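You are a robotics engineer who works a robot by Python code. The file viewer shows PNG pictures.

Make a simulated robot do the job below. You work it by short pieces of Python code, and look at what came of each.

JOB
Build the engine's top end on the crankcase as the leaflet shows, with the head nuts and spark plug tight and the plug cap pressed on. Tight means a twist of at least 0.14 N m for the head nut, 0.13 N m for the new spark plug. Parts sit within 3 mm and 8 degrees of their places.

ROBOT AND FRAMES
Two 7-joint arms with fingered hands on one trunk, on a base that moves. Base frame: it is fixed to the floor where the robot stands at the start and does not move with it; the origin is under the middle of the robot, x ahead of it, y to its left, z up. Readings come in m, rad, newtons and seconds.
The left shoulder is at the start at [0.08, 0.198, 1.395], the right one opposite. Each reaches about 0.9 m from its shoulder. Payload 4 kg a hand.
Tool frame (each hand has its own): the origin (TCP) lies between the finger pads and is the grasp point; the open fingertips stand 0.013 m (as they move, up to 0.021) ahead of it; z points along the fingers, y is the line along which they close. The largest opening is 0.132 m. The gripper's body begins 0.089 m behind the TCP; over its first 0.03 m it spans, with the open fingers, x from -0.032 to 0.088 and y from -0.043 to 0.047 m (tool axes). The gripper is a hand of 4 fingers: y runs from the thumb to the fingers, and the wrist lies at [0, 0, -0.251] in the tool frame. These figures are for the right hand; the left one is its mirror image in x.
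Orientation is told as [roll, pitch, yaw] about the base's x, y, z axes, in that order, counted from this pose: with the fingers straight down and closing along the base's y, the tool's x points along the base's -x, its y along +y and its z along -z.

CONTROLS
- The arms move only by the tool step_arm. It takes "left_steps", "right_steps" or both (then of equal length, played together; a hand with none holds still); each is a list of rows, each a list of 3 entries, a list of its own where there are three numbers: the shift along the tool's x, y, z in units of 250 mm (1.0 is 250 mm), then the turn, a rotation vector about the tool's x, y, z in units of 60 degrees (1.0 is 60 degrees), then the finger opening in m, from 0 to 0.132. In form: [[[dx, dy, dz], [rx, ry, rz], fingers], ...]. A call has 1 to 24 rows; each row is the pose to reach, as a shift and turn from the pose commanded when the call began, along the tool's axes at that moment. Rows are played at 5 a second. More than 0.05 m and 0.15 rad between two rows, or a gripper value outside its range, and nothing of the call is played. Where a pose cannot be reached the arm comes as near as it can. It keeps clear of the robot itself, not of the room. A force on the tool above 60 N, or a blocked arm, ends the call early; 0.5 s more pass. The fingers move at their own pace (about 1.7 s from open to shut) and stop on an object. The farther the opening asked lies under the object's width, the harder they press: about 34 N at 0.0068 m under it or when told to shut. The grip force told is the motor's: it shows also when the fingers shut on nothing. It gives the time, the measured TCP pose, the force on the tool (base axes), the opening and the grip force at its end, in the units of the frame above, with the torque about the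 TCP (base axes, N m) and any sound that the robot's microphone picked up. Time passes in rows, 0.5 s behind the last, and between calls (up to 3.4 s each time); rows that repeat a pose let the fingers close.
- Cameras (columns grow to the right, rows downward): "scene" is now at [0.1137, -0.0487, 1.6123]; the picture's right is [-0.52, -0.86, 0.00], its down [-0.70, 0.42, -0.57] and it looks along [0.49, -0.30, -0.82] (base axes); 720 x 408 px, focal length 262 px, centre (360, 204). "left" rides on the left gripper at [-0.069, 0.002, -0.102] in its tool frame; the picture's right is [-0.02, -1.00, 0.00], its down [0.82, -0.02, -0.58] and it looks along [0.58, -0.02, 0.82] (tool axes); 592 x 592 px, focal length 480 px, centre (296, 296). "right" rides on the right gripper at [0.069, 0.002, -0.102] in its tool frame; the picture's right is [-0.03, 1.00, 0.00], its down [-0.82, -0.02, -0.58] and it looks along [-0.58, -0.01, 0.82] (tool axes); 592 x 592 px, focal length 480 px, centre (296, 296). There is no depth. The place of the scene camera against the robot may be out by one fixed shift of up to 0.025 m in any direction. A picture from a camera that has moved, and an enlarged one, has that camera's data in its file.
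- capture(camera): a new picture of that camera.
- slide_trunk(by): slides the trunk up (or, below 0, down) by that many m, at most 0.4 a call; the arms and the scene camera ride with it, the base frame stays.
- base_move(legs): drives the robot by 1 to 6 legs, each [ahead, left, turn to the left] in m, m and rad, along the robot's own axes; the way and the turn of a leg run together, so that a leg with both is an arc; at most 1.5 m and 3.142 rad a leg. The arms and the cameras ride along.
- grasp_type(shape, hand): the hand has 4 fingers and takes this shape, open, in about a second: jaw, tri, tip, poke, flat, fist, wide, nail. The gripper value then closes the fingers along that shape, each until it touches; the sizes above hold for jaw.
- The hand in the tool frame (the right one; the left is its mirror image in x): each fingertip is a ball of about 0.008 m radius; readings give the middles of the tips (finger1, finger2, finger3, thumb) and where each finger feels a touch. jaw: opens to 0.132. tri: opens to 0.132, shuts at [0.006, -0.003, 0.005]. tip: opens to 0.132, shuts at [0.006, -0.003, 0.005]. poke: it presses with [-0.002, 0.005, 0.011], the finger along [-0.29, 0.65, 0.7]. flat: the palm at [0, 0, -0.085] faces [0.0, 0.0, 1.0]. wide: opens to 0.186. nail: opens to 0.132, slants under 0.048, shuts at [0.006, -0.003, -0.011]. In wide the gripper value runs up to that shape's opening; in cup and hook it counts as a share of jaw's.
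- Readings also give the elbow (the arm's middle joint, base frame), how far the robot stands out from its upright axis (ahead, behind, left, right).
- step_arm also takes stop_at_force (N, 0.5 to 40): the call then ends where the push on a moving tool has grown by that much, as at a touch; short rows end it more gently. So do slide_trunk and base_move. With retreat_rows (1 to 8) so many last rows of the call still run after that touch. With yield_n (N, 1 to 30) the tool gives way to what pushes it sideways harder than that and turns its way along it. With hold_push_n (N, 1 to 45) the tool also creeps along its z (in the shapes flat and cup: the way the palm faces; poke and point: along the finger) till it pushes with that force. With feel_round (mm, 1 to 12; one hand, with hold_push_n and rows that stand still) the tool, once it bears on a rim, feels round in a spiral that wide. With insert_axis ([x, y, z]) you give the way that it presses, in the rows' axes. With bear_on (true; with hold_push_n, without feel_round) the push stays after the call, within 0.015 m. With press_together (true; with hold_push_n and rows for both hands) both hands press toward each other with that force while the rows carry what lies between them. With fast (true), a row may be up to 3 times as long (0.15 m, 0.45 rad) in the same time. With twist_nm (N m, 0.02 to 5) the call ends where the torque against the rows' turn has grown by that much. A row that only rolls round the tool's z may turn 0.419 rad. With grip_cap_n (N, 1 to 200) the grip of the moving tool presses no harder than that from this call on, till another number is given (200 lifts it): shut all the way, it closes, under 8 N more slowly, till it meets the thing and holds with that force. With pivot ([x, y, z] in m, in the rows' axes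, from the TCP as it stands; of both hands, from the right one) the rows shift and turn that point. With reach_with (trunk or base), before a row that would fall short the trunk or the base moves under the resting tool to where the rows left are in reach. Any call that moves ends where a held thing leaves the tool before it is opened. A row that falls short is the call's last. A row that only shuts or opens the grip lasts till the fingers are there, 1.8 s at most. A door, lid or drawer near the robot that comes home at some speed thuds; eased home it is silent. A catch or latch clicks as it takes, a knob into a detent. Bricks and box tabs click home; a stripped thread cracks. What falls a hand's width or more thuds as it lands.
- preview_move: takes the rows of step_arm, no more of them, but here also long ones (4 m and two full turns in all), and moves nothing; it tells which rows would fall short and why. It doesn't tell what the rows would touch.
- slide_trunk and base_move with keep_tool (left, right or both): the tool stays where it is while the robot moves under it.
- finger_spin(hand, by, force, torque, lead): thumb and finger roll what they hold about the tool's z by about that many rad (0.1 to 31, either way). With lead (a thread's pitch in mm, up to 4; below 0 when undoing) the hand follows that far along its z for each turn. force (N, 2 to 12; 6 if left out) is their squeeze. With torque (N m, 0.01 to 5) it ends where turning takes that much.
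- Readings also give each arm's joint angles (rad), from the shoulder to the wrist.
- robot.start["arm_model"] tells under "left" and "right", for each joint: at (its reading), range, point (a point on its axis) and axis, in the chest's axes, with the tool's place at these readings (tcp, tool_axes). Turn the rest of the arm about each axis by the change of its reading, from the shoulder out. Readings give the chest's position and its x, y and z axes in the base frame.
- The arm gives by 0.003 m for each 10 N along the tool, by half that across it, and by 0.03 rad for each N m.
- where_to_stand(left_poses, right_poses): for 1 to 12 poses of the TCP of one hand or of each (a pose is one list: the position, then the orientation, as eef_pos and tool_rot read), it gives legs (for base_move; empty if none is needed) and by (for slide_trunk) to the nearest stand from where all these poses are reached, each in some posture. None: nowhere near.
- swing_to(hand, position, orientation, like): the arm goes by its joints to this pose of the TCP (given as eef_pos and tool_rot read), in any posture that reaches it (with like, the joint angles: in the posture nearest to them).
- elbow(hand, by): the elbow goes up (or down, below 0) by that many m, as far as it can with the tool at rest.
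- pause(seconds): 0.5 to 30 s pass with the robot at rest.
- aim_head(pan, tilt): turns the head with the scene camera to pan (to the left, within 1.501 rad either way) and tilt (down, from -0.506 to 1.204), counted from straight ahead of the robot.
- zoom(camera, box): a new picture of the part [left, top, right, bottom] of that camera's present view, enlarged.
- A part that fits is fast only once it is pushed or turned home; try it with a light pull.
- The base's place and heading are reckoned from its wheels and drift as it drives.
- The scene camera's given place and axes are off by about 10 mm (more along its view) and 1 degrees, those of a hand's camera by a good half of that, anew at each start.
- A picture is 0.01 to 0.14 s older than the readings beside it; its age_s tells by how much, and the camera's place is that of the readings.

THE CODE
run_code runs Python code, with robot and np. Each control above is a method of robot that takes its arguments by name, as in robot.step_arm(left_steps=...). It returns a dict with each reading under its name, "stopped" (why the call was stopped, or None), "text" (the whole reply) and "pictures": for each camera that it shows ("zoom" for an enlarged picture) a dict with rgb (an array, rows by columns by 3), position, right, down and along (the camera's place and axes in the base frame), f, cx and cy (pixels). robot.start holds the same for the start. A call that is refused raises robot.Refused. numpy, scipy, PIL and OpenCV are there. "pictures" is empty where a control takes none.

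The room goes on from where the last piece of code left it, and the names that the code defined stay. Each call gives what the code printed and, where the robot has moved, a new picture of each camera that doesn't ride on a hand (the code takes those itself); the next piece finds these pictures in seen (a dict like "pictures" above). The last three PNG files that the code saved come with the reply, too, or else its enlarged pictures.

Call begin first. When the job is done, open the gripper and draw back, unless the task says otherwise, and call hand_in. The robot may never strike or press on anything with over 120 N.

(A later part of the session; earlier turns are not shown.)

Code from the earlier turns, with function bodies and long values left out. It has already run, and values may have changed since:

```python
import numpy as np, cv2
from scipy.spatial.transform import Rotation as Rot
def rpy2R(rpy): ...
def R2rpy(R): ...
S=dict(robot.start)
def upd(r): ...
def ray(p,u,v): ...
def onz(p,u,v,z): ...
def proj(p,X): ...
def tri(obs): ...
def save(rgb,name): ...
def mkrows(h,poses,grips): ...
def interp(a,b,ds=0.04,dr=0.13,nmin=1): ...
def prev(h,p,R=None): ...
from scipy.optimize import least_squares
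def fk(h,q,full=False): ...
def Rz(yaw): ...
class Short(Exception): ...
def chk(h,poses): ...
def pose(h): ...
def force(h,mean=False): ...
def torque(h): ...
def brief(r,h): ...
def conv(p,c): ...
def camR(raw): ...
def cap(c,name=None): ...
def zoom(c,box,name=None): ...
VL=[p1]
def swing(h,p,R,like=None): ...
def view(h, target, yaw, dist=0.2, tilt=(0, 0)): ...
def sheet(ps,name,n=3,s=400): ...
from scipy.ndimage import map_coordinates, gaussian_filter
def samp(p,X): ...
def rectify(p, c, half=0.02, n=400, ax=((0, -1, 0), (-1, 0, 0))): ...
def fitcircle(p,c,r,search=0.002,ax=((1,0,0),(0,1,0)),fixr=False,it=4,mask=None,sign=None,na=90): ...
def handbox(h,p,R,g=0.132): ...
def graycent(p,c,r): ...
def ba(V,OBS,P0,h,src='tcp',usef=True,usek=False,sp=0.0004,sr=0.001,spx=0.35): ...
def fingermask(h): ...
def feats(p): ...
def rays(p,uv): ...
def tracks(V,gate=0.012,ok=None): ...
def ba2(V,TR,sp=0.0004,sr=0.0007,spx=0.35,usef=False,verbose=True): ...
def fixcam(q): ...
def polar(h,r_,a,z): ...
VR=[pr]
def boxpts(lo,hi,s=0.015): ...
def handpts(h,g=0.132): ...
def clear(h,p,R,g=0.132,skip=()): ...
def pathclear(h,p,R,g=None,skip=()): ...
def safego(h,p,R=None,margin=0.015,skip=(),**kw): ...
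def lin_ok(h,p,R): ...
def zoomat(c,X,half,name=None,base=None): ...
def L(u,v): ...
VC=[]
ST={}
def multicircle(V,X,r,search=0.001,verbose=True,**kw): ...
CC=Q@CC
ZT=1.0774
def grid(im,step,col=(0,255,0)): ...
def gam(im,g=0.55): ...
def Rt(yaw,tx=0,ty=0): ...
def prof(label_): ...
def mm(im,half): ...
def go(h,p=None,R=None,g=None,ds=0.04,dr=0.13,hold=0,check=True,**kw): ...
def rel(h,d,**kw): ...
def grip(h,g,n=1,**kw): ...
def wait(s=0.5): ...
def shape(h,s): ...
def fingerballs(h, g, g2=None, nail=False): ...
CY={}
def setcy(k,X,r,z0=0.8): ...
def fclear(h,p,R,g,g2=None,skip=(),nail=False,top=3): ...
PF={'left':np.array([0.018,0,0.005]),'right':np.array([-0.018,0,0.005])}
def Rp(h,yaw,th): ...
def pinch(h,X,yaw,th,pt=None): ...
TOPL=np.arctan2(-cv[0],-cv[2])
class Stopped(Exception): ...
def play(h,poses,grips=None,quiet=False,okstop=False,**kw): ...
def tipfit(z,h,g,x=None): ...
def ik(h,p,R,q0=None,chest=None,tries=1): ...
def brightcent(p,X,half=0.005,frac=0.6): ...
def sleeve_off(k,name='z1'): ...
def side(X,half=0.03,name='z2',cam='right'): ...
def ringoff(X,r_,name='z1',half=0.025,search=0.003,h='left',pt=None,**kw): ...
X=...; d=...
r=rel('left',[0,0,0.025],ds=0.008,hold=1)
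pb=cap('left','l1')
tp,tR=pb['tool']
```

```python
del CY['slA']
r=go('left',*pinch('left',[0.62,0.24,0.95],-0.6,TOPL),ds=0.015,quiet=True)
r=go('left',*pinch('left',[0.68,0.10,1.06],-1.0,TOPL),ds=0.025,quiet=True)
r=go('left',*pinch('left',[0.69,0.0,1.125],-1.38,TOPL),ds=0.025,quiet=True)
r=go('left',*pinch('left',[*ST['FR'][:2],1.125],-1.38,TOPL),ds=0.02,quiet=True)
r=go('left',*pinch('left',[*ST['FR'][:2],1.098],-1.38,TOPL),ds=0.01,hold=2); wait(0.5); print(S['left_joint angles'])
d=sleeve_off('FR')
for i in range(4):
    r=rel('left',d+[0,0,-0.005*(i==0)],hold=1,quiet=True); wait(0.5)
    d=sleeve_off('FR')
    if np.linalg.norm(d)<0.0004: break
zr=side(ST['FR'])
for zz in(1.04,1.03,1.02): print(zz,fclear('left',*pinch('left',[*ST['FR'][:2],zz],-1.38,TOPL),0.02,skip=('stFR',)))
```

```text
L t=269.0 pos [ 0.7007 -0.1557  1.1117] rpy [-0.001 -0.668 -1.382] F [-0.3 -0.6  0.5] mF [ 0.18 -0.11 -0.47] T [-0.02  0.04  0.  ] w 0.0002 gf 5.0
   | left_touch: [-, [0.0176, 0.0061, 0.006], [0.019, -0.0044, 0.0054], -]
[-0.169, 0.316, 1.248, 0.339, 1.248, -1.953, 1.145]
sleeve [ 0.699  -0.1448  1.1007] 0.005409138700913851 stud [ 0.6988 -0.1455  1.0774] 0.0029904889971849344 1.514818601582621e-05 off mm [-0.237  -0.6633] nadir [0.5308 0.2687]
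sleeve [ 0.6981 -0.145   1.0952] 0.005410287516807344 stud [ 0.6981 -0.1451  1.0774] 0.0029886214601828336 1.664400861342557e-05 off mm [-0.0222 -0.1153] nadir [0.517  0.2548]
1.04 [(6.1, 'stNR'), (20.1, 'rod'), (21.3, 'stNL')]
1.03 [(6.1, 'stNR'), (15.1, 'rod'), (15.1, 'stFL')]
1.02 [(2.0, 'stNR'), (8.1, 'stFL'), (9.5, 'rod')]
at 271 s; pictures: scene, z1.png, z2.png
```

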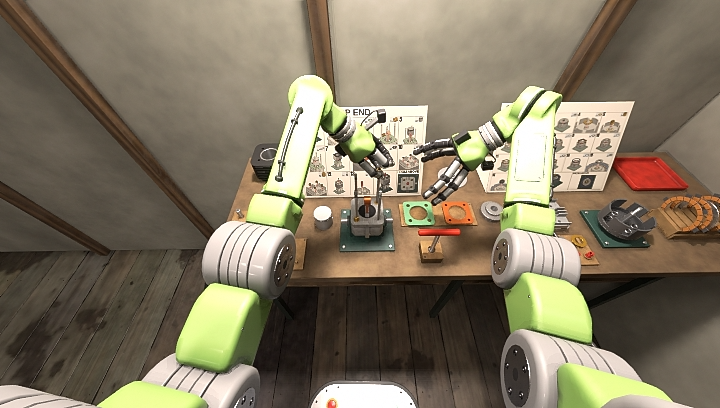

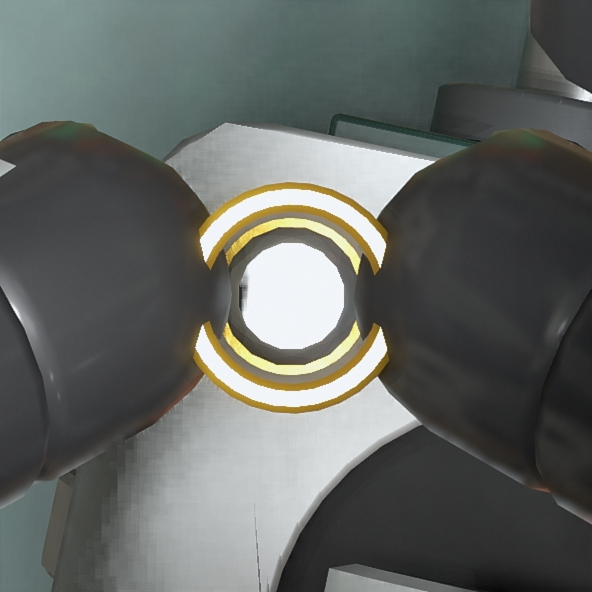

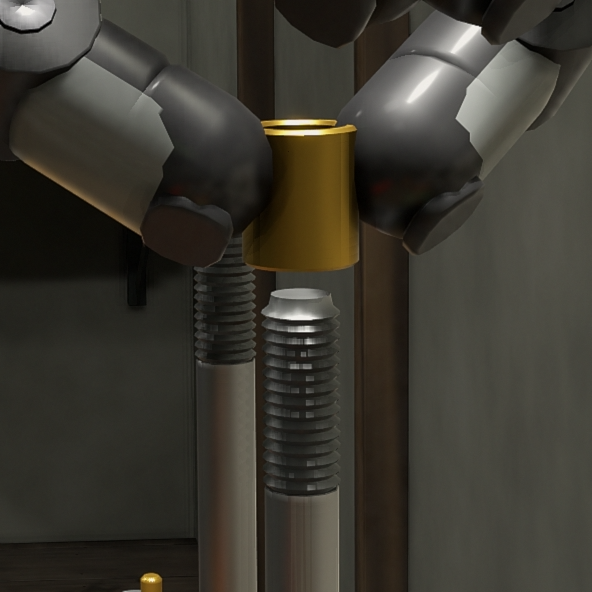

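```python
r=rel('left',[0,0,-0.011],ds=0.002,hold=1,stop_at_force=3)
assert not r['stopped']
r=grip('left',0.009,n=4,quiet=True); wait(0.5)
r=rel('left',[0,0,-0.048],ds=0.004,hold=1,stop_at_force=5)
zr=side(ST['FR']-[0,0,0.04],0.07,'z1')
assert not r['stopped']
r=grip('left',0.018,n=3); wait(0.5)
r=rel('left',[0,0,0.085],ds=0.01,stop_at_force=6)
zr=side([CC[0],CC[1],1.0],0.08)
```

```text
L t=272.3 pos [ 0.7006 -0.1576  1.0957] rpy [-0.001 -0.668 -1.382] F [-0.4  0.5  0.3]  T [ 0.01 -0.01 -0.02] w 0.0002 gf 4.7
   | left_touch: [-, [0.0182, 0.0058, 0.0069], [0.0181, -0.0052, 0.0052], -]
L t=277.6 pos [ 0.7003 -0.1566  1.0478] rpy [-0.001 -0.668 -1.382] F [-0.1 -0.2 -0.7]  T [-0.03 -0.02 -0.01] w 0.0096 gf 0.1
   | left_touch: [-, [0.0181, 0.0055, 0.0054], -, -]
L t=278.6 pos [ 0.7004 -0.1566  1.048 ] rpy [ 0.    -0.668 -1.382] F [-0.7  0.   0.5] mF [ 0.09  0.   -0.02] T [0.03 0.03 0.01] w 0.017 gf 0.1
L t=283.1 pos [ 0.7003 -0.1569  1.1322] rpy [ 0.    -0.668 -1.382] F [ 0.5 -1.   0.3]  T [ 0.01 -0.02  0.01] w 0.017 gf 0.1
at 283 s; pictures: scene, z1.png, z2.png
```

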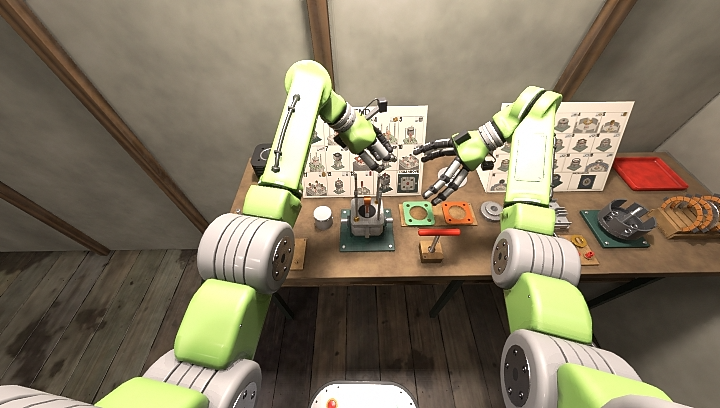

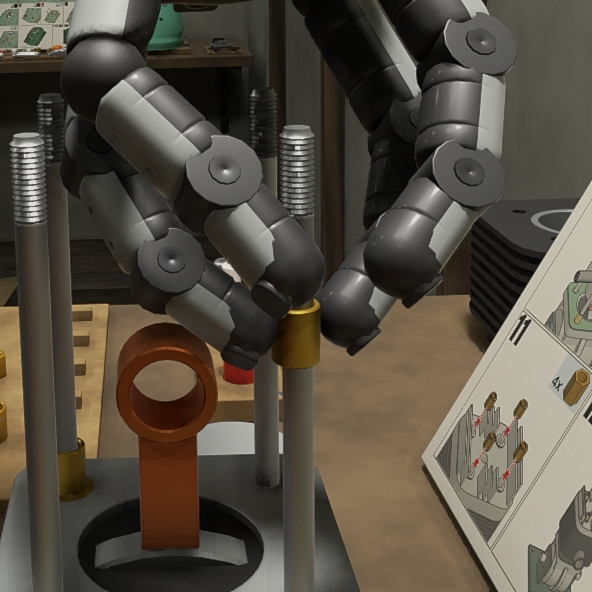

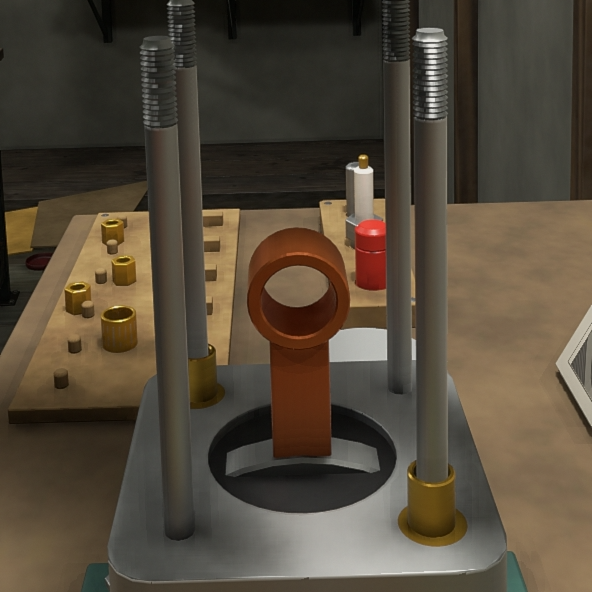

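```python
r=go('left',[0.68,0.06,1.14],Rp('left',-1.57,0.9),ds=0.025,quiet=True)
shape('left','jaw')
r=go('left',[0.668,0.09,1.10],Rp('left',-1.57,1.57)); print(S['left_joint angles'])
pl=cap('left','l1')
G0=np.array([0.745,-0.275,0.862])
VG=[]
r=safego('right',[0.70,-0.33,1.10],Rt(1.57,0.3),quiet=True)
for yaw,d,t in [(1.57,0.24,(0.3,0)),(0.8,0.27,(0,0.1)),(0,0.26,(0,0.3))]:
    p,R=view('right',G0,yaw,d,t)
    try:
        safego('right',p,R,0.015,quiet=True,hold=1); pb=cap('right'); VG.append(zoomat('right',G0,0.08,base=pb)); VR.append(pb)
    except Short as e: print(yaw,p,e)
sheet(VG,'sh',2,592)
```

```text
L t=288.5 pos [0.668  0.0911 1.0996] rpy [-1.274 -1.564 -0.297] F [0.5 0.2 0.1]  T [ 0.   -0.01 -0.01] w 0.1318 gf 0.1
[0.473, 0.679, 0.586, 0.012, 2.522, -2.628, 0.77]
0.8 [ 0.6946 -0.3364  0.9857] too near wrench 0.011
0 [ 0.6993 -0.2731  0.9912] too near case 0.011
at 292 s; pictures: scene, l1.png, sh.png
```

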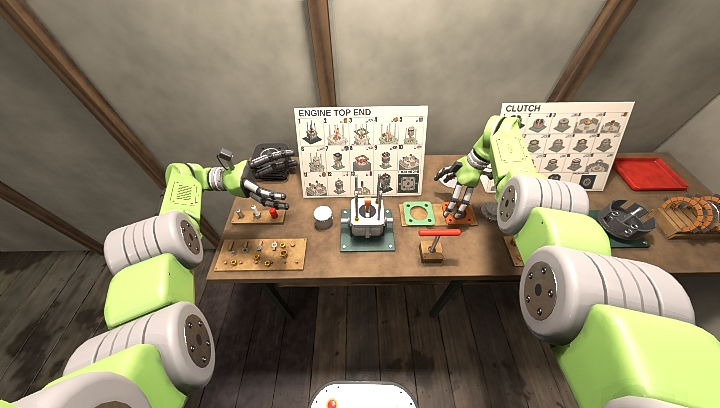

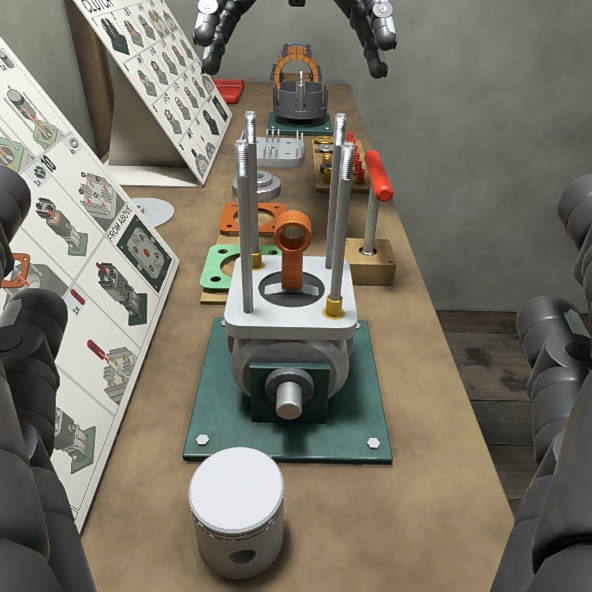

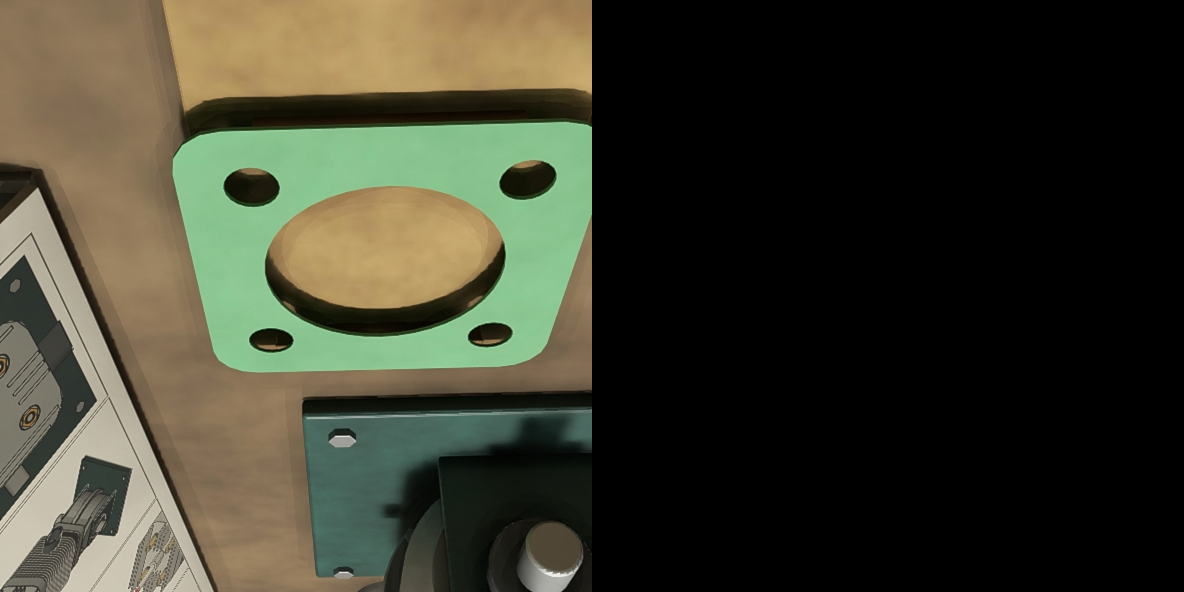

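```python
g=VG[0]; o=VR[2]
hs={'a':((251,187),(168,72)),'b':((528,179),(253,66)),'c':((271,340),(185,155)),'d':((490,334),(260,149))}
GH={}
for k,(a,b) in hs.items():
    X,res=tri([(g,*a),(o,*b)]); GH[k]=multicircle([g,VR[1],VR[2],VR[3],VR[5],VR[6],VR[7]],X,0.0063,0.002,sign=(-1,1,0))
GC=np.mean(list(GH.values()),0); ex=(GH['a']-GH['b']+GH['c']-GH['d'])/2; print(GC,ex,np.arctan2(ex[1],ex[0]))
save(np.hstack([grid(rectify(VR[6],GC,0.06,600),50),grid(rectify(VR[3],GC,0.06,600),50)]),'sh.png')
z=zoomat('right',GC+[0,-0.04,0],0.03,'z1')
```

```text
[ 0.7524 -0.3202  0.8646] res [0.29 0.37 0.88 0.62 0.29 0.17 0.18] r [6.2  5.85 5.95 5.95 5.98 6.13 5.87] e [0.03 0.   0.01 0.01 0.01 0.01 0.01]
[ 0.6903 -0.32    0.8647] res [0.23 0.24 0.78 0.72 0.28 0.12 0.16] r [6.22 5.95 6.03 5.98 6.09 6.16 6.02] e [0.03 0.   0.01 0.01 0.01 0.01 0.01]
[ 0.7526 -0.2579  0.8646] res [0.33 0.3  0.77 0.62 0.25 0.12 0.22] r [5.95 5.81 5.92 5.86 5.92 6.04 5.86] e [0.07 0.   0.01 0.01 0.01 0.01 0.01]
[ 0.6905 -0.2578  0.8647] res [0.19 0.19 0.56 0.65 0.18 0.11 0.24] r [5.99 5.84 5.94 5.87 6.03 6.15 5.94] e [0.05 0.   0.01 0.   0.01 0.01 0.01]
[ 0.7214 -0.289   0.8647] [ 0.0622 -0.0002 -0.0001] -0.0027959479696372637
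at 292 s; pictures: sh.png, z1.png
```

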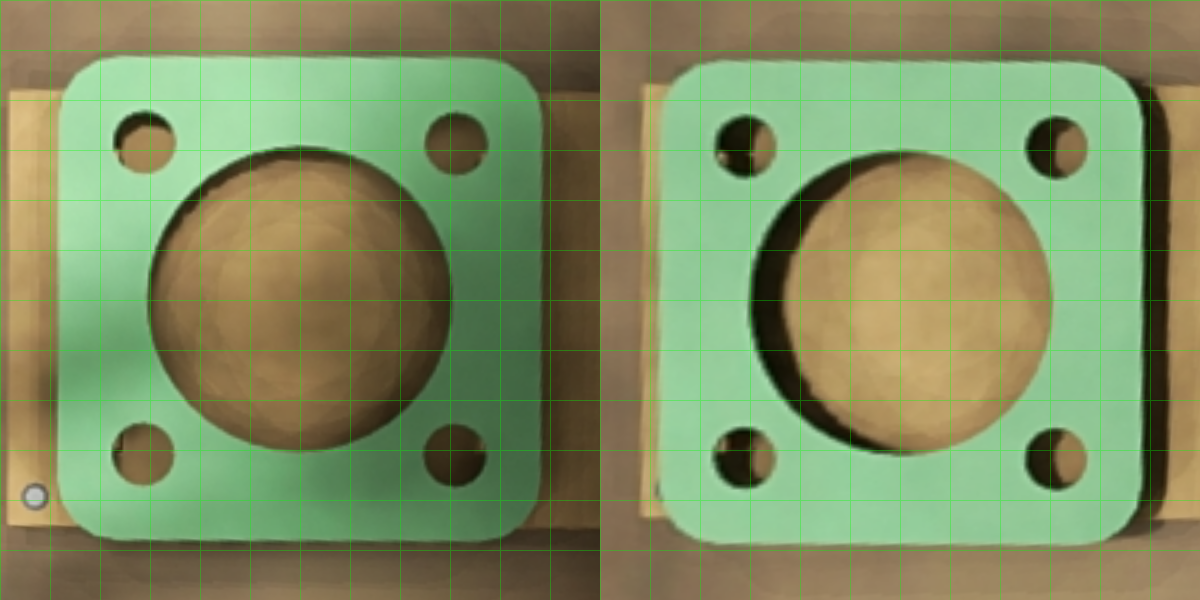

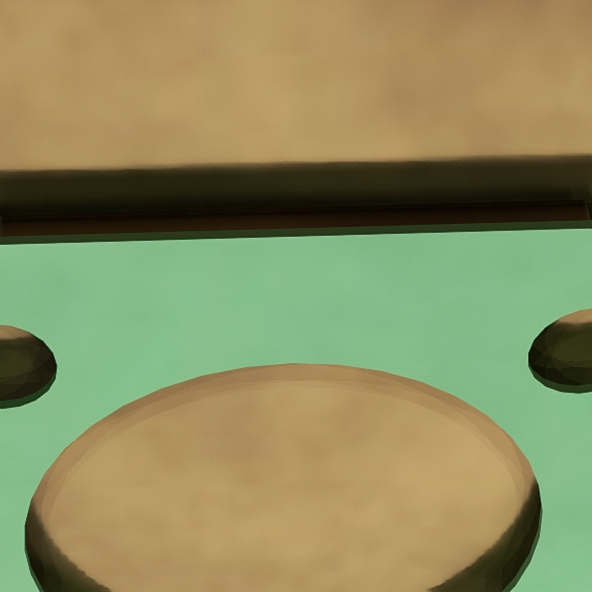

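```python
r=go('right',[0.72,-0.32,1.02],Rz(np.pi/2),g=0.11,quiet=True)
try: chk('right',interp(pose('right'),(np.array([GC[0],GC[1],0.868]),Rz(np.pi/2))))
except Short as e: print(e)
print(clear('right',np.array([GC[0],GC[1],0.869]),Rz(np.pi/2),0.11,skip=('table','right parts')))
r=go('right',[GC[0],GC[1],0.90],Rz(np.pi/2),g=0.108,ds=0.02,hold=2); wait(0.5)
print(S['right_joint angles'],S['right_fingertips'],S['trunk travel left (down, up)'])
pb=cap('right','r1'); VR.append(pb)
def gasketfit(pb,C,yaw,rh,sign=(-1,1,0),search=0.003,zm=True,cam='right',use=(0,1,2,3)):
    out=[];mod=[]
    for i,(a,b) in enumerate(((1,1),(1,-1),(-1,1),(-1,-1))):
        if i not in use: continue
        m=np.array([a,b,0])*0.031; X=C+Rot.from_euler('z',yaw).apply(m)
        z=zoomat(cam,X,0.016,None,pb) if zm else pb
        c,rr,e=fitcircle(z,X,rh,search,sign=sign,fixr=True); c,rr,e=fitcircle(z,c,rh,0.0007,sign=sign); out.append((z,proj(z,c),rr,e)); mod.append(m)
    def f(x): return np.concatenate([(proj(z,x[:3]+Rot.from_euler('z',x[3]).apply(m))-uv)/z['f']*480 for (z,uv,_,_),m in zip(out,mod)])
    so=least_squares(f,[*C,yaw],x_scale=1e-3); print('fit',so.x,'px',np.abs(so.fun).max().round(2),'r',[round(o[2]*1e3,2) for o in out])
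    return so.x[:3],so.x[3]
C,gy=gasketfit(pb,GC,0,0.006); tp,tR=pb['tool']; print(C-tp,R2rpy(tR))
```

```text
(np.float64(0.00646613711630212), 'leaflet')
R t=296.0 pos [ 0.7182 -0.2902  0.9002] rpy [0.005 0.003 1.571] F [ 0.  -0.5 -0.3] mF [ 0.28 -0.17 -0.17] T [-0.01 -0.03  0.02] w 0.1074 gf 0.0
[-0.037, 0.763, 0.084, 0.798, 2.468, 2.021, -0.672] [[0.0186, 0.0617, 0.005], [-0.018, 0.062, 0.0048], [-0.0185, -0.062, 0.0044], [0.0179, -0.0621, 0.0046]] [-0.78, 0.06]
fit [ 0.7216 -0.2899  0.8648 -0.003 ] px 0.69 r [np.float64(5.96), np.float64(6.16), np.float64(6.35), np.float64(6.21)]
[ 0.0032  0.0001 -0.0355] [0.0047 0.0024 1.5713]
at 297 s; pictures: scene, r1.png
```

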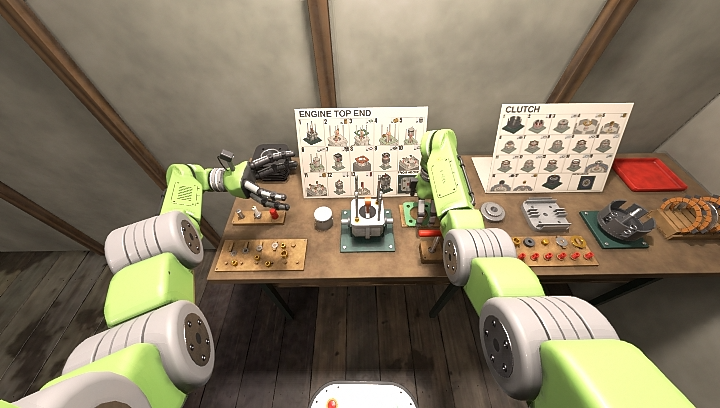

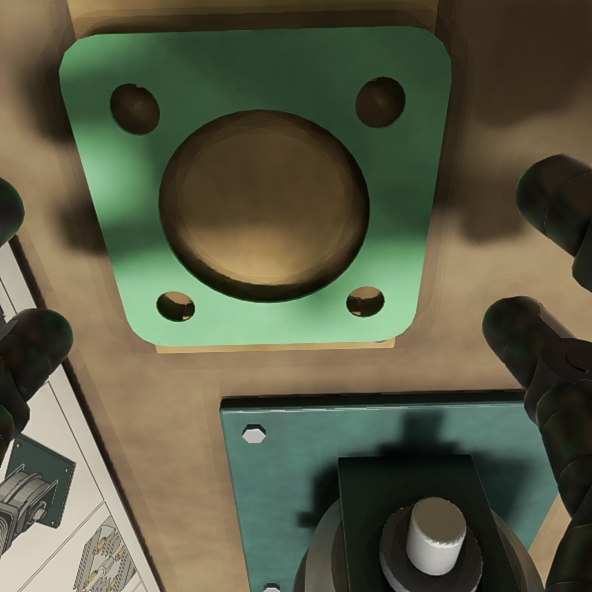

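```python
r=go('right',pose('right')[0]+(C-tp)*[1,1,0]+[0,0,-0.02],Rz(np.pi/2+gy),ds=0.008,quiet=True,hold=1); wait(0.5)
pb=cap('right'); C,gy=gasketfit(pb,C,gy,0.0061); tp,tR=pb['tool']; print(C-tp,R2rpy(tR))
r=rel('right',C-tp+[0,0,0.0048],ds=0.003,stop_at_force=3,hold=1); wait(0.5)
pb=cap('right','r1'); C,gy=gasketfit(pb,C,gy,0.0061); tp,tR=pb['tool']; print(C-tp,R2rpy(tR))
```

```text
fit [ 0.7219 -0.2895  0.8654 -0.0021] px 0.56 r [np.float64(6.36), np.float64(6.15), np.float64(6.36), np.float64(6.19)]
[-0.0003  0.     -0.0159] [0.0055 0.003  1.5721]
R t=299.5 pos [ 0.7227 -0.2898  0.8709] rpy [0.005 0.003 1.572] F [ 0.5 -0.5  0. ]  T [0.02 0.   0.01] w 0.1074 gf 0.1
fit [ 0.7226 -0.2896  0.8659 -0.0021] px 0.72 r [np.float64(6.37), np.float64(6.12), np.float64(6.36), np.float64(6.16)]
[-0.0003  0.0002 -0.0045] [0.0048 0.0024 1.5719]
at 300 s; pictures: scene, r1.png
```

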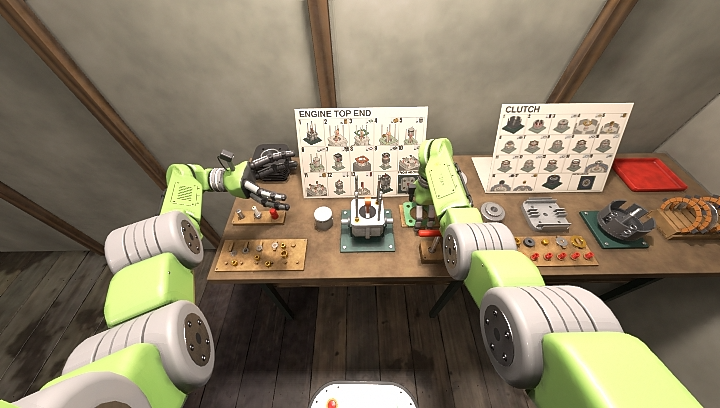

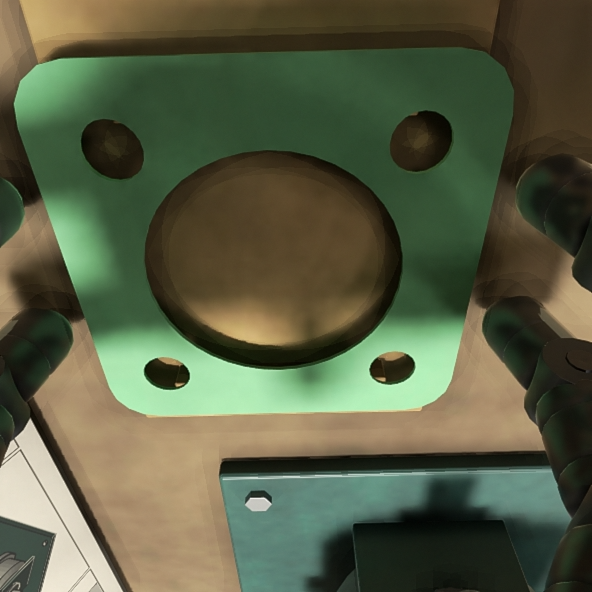

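```python
r=grip('right',0.085,n=2,grip_cap_n=7); r=wait(1.0); brief(r,'right'); print(r['right_fingertips'])
r=rel('right',[0,0,0.03],ds=0.006,hold=1); wait(0.5)
pb=cap('right','r1'); tp,tR=pb['tool']; C,gy=gasketfit(pb,tp+[0,0,-0.0045],gy,0.0061); print(C-tp,R2rpy(tR))
```

```text
R t=301.0 pos [ 0.7227 -0.2898  0.8708] rpy [0.005 0.003 1.571] F [ 0.5 -0.6 -0.2] mF [-0.01 -0.01  0.33] T [-0.   -0.04 -0.03] w 0.0934 gf 6.9
   | right_touch: [[0.0176, 0.0472, 0.0055], [-0.0179, 0.048, 0.0055], [-0.0182, -0.0479, 0.0059], [0.0183, -0.0495, 0.0051]]
R t=302.0 pos [ 0.7226 -0.2899  0.8708] rpy [0.005 0.003 1.571] F [-0.1 -0.2  0.3] mF [-0.1   0.04  0.24] T [-0.01 -0.   -0.02] w 0.093 gf 7.3
   | right_touch: [[0.0185, 0.0467, 0.0057], [-0.0183, 0.0474, 0.0062], [-0.0184, -0.0487, 0.0056], [0.0189, -0.0489, 0.0044]]
[[0.0184, 0.0528, 0.0056], [-0.0183, 0.0525, 0.0059], [-0.018, -0.0542, 0.0064], [0.0187, -0.0552, 0.0065]]
R t=303.3 pos [ 0.7233 -0.2905  0.8998] rpy [0.003 0.003 1.57 ] F [-0.4 -0.2 -0.3]  T [0.03 0.07 0.  ] w 0.0929 gf 6.9
   | right_touch: [[0.018, 0.0471, 0.0064], [-0.0183, 0.0487, 0.0065], [-0.0182, -0.0471, 0.006], [0.0184, -0.0492, 0.0047]]
fit [ 0.724  -0.2904  0.8947  0.0075] px 1.37 r [np.float64(6.35), np.float64(6.06), np.float64(5.88), np.float64(6.13)]
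[ 0.0008  0.0003 -0.0049] [0.0046 0.0031 1.5705]
at 304 s; pictures: scene, r1.png
```

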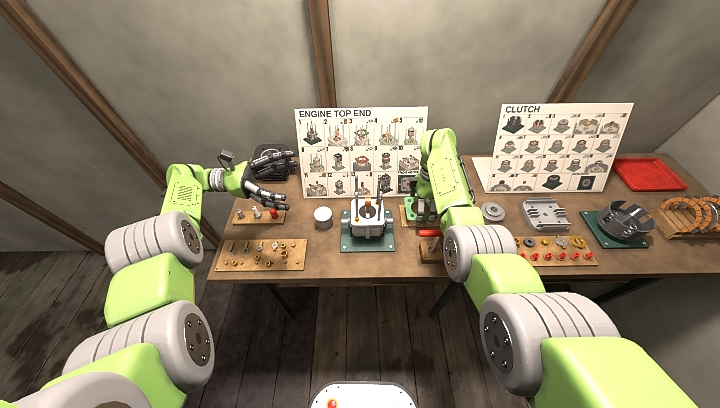

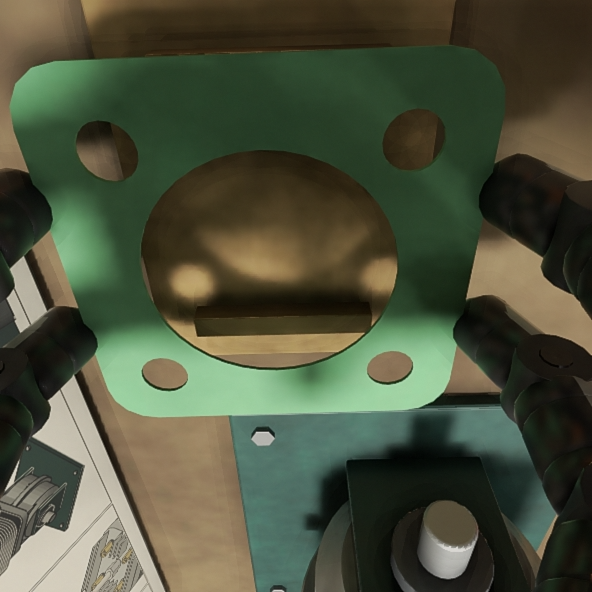

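```python
GT=tR.T@(C-tp); print(GT)
r=go('right',[0.715,-0.29,1.12],ds=0.02,quiet=True)
r=go('right',[CC[0]-0.0008,CC[1],1.12],Rz(np.pi/2-0.004),ds=0.02,quiet=True)
r=go('right',[CC[0]-0.0008,CC[1]-0.0003,ZT+0.011],Rz(np.pi/2-0.004),ds=0.008,hold=2); wait(0.5)
pb=cap('right','r1'); pl=cap('left'); zl=zoomat('left',[CC[0],CC[1],ZT],0.065,'l1',pl)
```

```text
[-0.0003 -0.0008  0.0049]
R t=311.4 pos [ 0.6664 -0.1145  1.088 ] rpy [ 0.    -0.004  1.568] F [-0.9 -0.1  0.4] mF [ 0.39 -0.02 -0.07] T [-0.02  0.03  0.02] w 0.0929 gf 7.7
   | right_touch: [[0.018, 0.0471, 0.0067], [-0.0179, 0.0468, 0.0061], [-0.0186, -0.0491, 0.0062], [0.0176, -0.0496, 0.0048]]
at 312 s; pictures: scene, r1.png, l1.png
```

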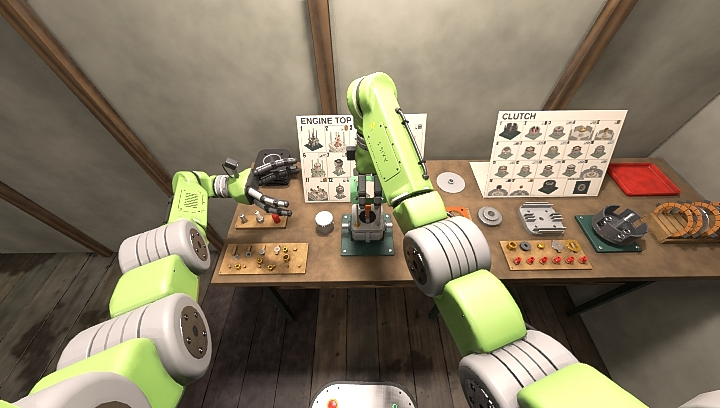

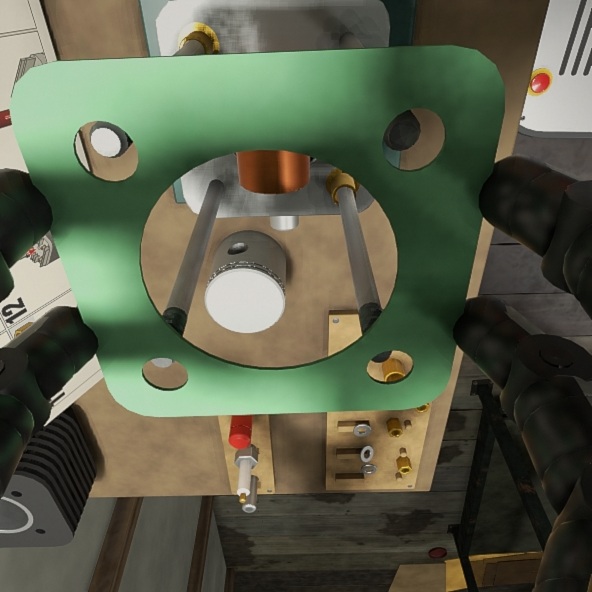

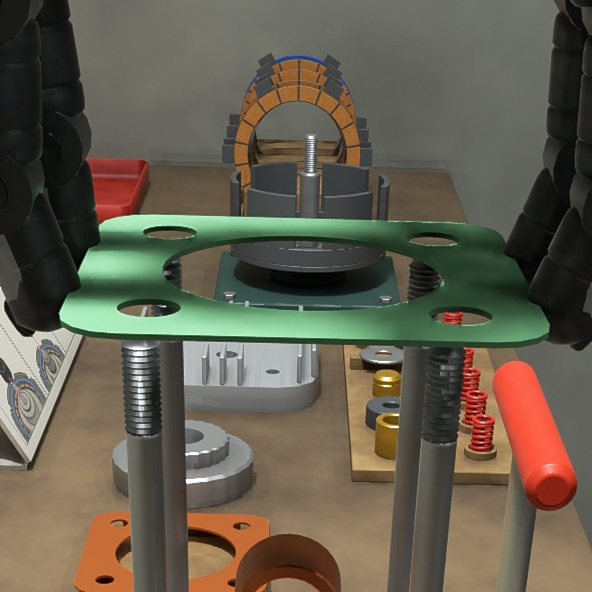

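```python
def studtops(pb,cam,keys,off=np.zeros(3),search=0.002):
    out={}
    for k in keys:
        z=zoomat(cam,ST[k]+off,0.012,None,pb)
        c,rr,e=fitcircle(z,ST[k]+off,0.003,search,fixr=True); c,rr,e=fitcircle(z,c,0.003,0.0005); out[k]=c; print(k,(c-ST[k])*1e3,'r %.2f e %.3f'%(rr*1e3,e*1e3))
    return out
tp,tR=pb['tool']; C=tp+tR@GT
for k,uv,hv in(('FR',(106,141),(106,151)),('NR',(403,130),(414,139))):
    print(k,(onz(pb,*uv,ZT)-onz(pb,*hv,C[2]))*1e3)
d=np.mean([onz(pb,*uv,ZT)-onz(pb,*hv,C[2]) for uv,hv in(((106,141),(106,151)),((403,130),(414,139)))],0)
r=rel('right',[d[0],d[1],-0.003],ds=0.002,hold=1,stop_at_force=2); wait(0.5)
pb=cap('right','r1'); zl=zoomat('left',[CC[0],CC[1],ZT],0.065,'l1')
```

```text
FR [ 1.8124 -0.1563 -5.8722]
NR [ 1.0914 -0.0237 -5.8722]
R t=312.8 pos [ 0.6666 -0.1143  1.0835] rpy [ 0.    -0.004  1.568] F [-0.2  0.4 -0.2]  T [-0.02 -0.   -0.02] w 0.0931 gf 7.3
   | right_touch: [[0.0182, 0.0475, 0.0063], [-0.0177, 0.0483, 0.0054], [-0.019, -0.0472, 0.006], [0.018, -0.0489, 0.0047]]
at 313 s; pictures: scene, r1.png, l1.png
```

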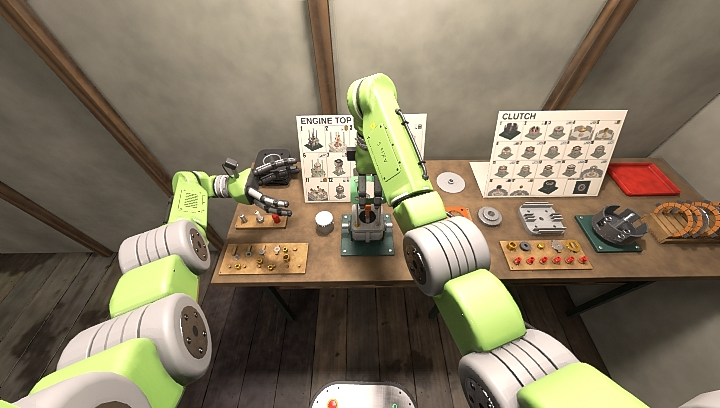

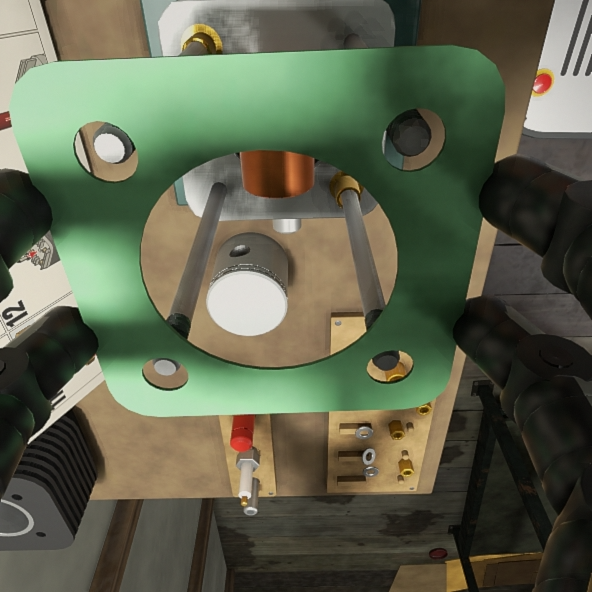

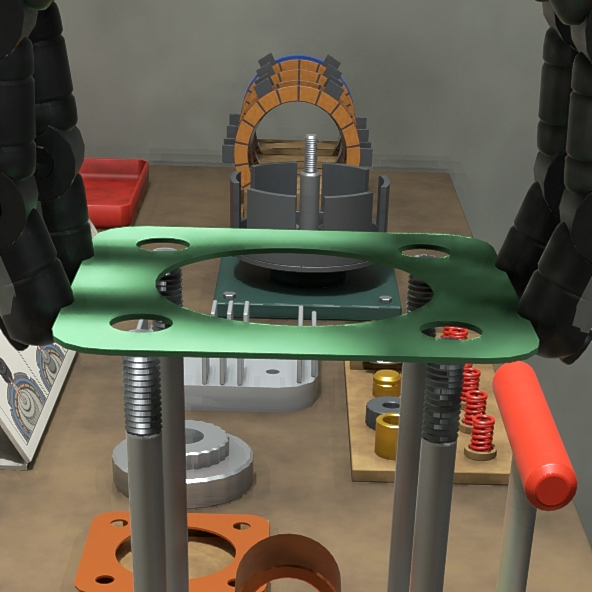

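```python
r=rel('right',[0,0,-0.012],ds=0.003,stop_at_force=2.5)
assert not r['stopped']
r=rel('right',[0,0,-0.060],ds=0.005,stop_at_force=2.5,hold=1); wait(0.5)
pb=cap('right','r1'); zl=zoomat('left',[CC[0],CC[1],1.02],0.09,'l1')
```

```text
R t=314.6 pos [ 0.6669 -0.1147  1.0718] rpy [ 0.    -0.004  1.568] F [ 0.5 -0.1  0.2]  T [-0.01  0.02  0.03] w 0.093 gf 7.4
   | right_touch: [[0.0174, 0.047, 0.0064], [-0.0192, 0.048, 0.0062], [-0.0174, -0.0475, 0.0059], [0.0184, -0.0488, 0.0044]]
R t=317.4 pos [ 0.667  -0.1154  1.0141] rpy [ 0.001 -0.005  1.563] F [0.4 0.8 0.1]  T [-0.04  0.04  0.01] w 0.093 gf 7.0
   | right_touch: [[0.0181, 0.0467, 0.0061], [-0.0183, 0.0476, 0.006], [-0.0178, -0.0475, 0.0053], [0.0186, -0.0495, 0.005]]
at 318 s; pictures: scene, r1.png, l1.png
```

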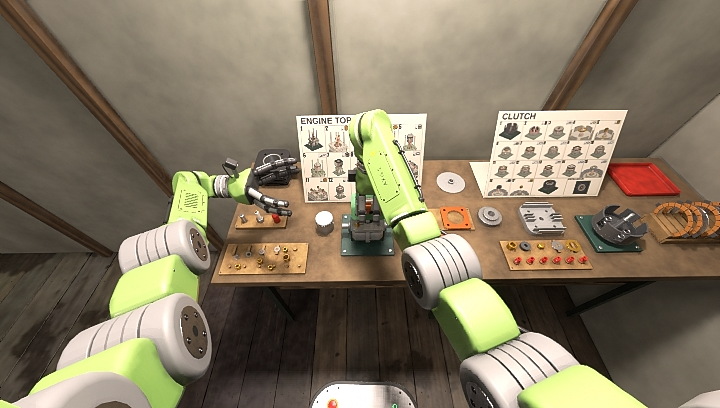

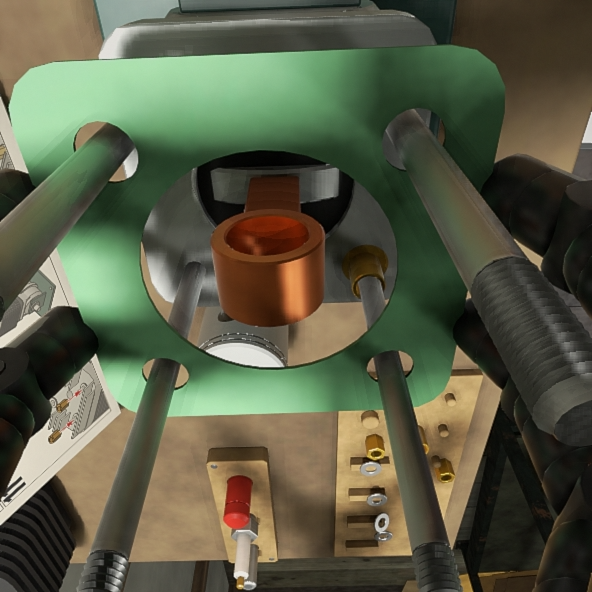

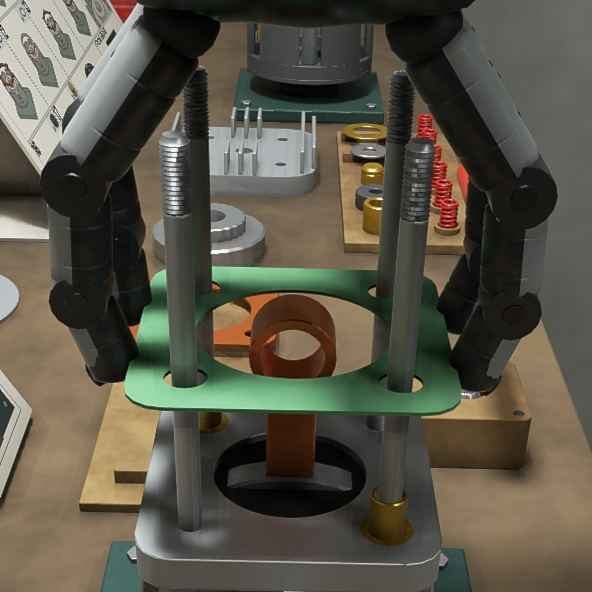

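```python
def cyl_lat(p,A,B,r,search=0.002,n=12):
    # lateral offset (and its direction) of a cylinder with axis A-B, from its two outline edges
    A,B=np.array(A,float),np.array(B,float); ax=(B-A)/np.linalg.norm(B-A); M=(A+B)/2
    v=M-p['position']; v-=ax*(v@ax); D=np.linalg.norm(v); nrm=np.cross(ax,v/D); re=r/np.sqrt(1-(r/D)**2)
    s=np.linspace(-re-search-0.0005,re+search+0.0005,241); T_=np.linspace(0,1,n)
    I=samp(p,(A+np.outer(T_,B-A))[:,None,:]+s[None,:,None]*nrm)
    g=np.linalg.norm(np.gradient(gaussian_filter(np.log(I+12),(0,1,0)),axis=1),axis=2).mean(0)
    o=np.linspace(-search,search,161); sc=np.sqrt(np.interp(o-re,s,g)*np.interp(o+re,s,g))
    return o[sc.argmax()],nrm,sc.max()/np.median(g)
def studfit(pb,cam,z0,z1,keys=('NR','NL','FR','FL'),zm=True):
    A=[];b=[]
    for k in keys:
        X=ST[k]*[1,1,0]; z=zoomat(cam,X+[0,0,(z0+z1)/2],0.02,None,pb) if zm else pb
        o,n_,q=cyl_lat(z,X+[0,0,z0],X+[0,0,z1],0.004,0.003); m=X-CC*[1,1,0]
        A.append([n_[0],n_[1],n_@np.array([-m[1],m[0],0])]); b.append(o)
    A,b=np.array(A),np.array(b); x=np.linalg.lstsq(A,b,rcond=None)[0]; print('studs',x*1e3,'res',(A@x-b)*1e3); return x
r=rel('right',[0,0,-0.012],ds=0.003,stop_at_force=2.5,hold=1,quiet=True); wait(0.5)
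pb=cap('right','r1'); tp,tR=pb['tool']; C=tp+tR@GT
x=studfit(pb,'right',C[2]+0.010,C[2]+0.025)
print('gasket',C,'engine',CC[:2]+x[:2],'yaw tool',R2rpy(tR)[2]-np.pi/2+0.004,x[2])
```

```text
studs [ 0.3404 -1.4549 -4.0672] res [ 0.1025 -0.2449 -0.1265  0.2559]
gasket [ 0.6684 -0.1152  0.997 ] engine [ 0.6682 -0.1148] yaw tool -0.004229652573207069 -0.004067197804693056
at 320 s; pictures: scene, r1.png
```

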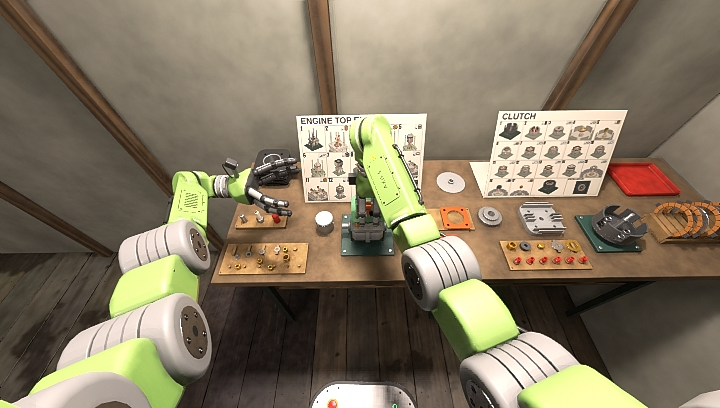

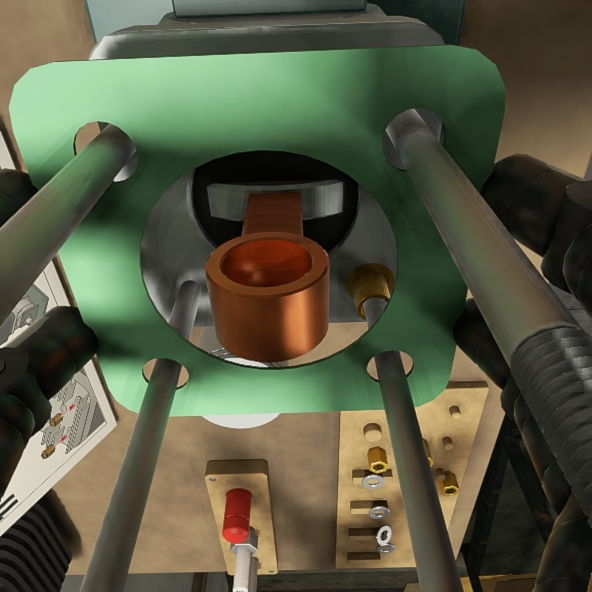

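```python
r=grip('right',0.108,n=3); r=wait(1.0); brief(r,'right')
zl=zoomat('left',[CC[0],CC[1],0.97],0.07,'l1'); pb=cap('right','r1')
```

```text
R t=321.2 pos [ 0.6675 -0.1156  1.0022] rpy [-0.001 -0.005  1.562] F [0.1 0.2 0.3] mF [0.09 0.23 0.18] T [ 0.    0.04 -0.01] w 0.1086 gf 0.0
R t=322.2 pos [ 0.6675 -0.1156  1.0022] rpy [-0.001 -0.005  1.562] F [ 0.2 -0.9  0.8] mF [ 0.01  0.1  -0.31] T [-0.   -0.03  0.01] w 0.1081 gf 0.1
at 322 s; pictures: scene, l1.png, r1.png
```

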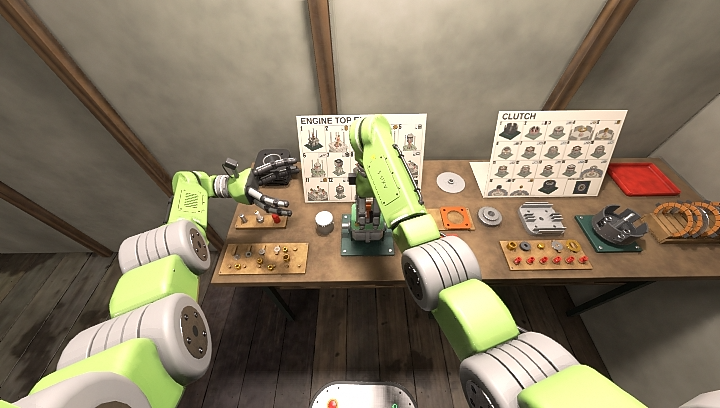

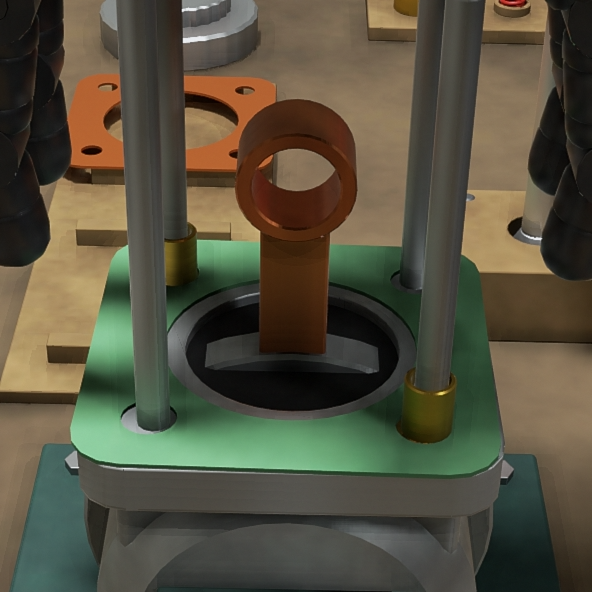

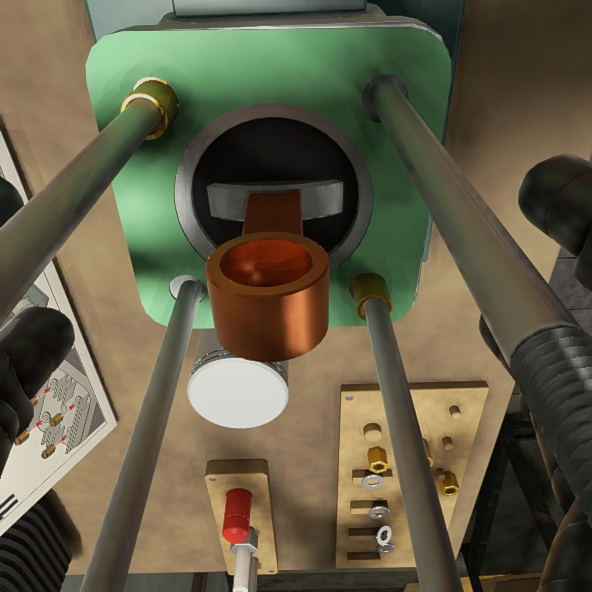

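```python
r=rel('right',[0,0,0.115],ds=0.01,stop_at_force=5,quiet=True)
r=go('right',[0.668,-0.27,1.12],Rz(np.pi/2),ds=0.03,quiet=True)
r=go('right',[0.668,-0.24,1.06],Rt(np.pi/2,0.7),ds=0.03,hold=1,quiet=True); wait(0.5)
AXZ=((1,0,0),(0,0,1))
E=np.array([CC[0],CC[1],1.012])
pr=cap('right'); pl=cap('left'); VL.append(pl)
zr=zoomat('right',E,0.025,None,pr); zl=zoomat('left',E,0.025,None,pl)
xr=studfit(pr,'right',1.02,1.05); xl=studfit(pl,'left',1.02,1.05)
save(np.hstack([grid(gam(rectify(zr,E+[0,-0.009,0],0.02,560,((1,0,0),(0,0,-1)))),28),grid(gam(rectify(zl,E+[0,0.009,0],0.02,560,((-1,0,0),(0,0,-1)))),28)]),'sh.png')
save(grid(gam(rectify(VC[0],E,0.025,600,((0,-1,0),(-1,0,0)))),24),'z1.png')
```

```text
studs [  0.0309   1.6824 -14.119 ] res [ 0.3175 -0.4136 -0.3198  0.4154]
studs [ 0.1219 -0.9205 -3.6783] res [ 0.1961 -0.1606 -0.196   0.1604]
at 332 s; pictures: scene, sh.png, z1.png
```

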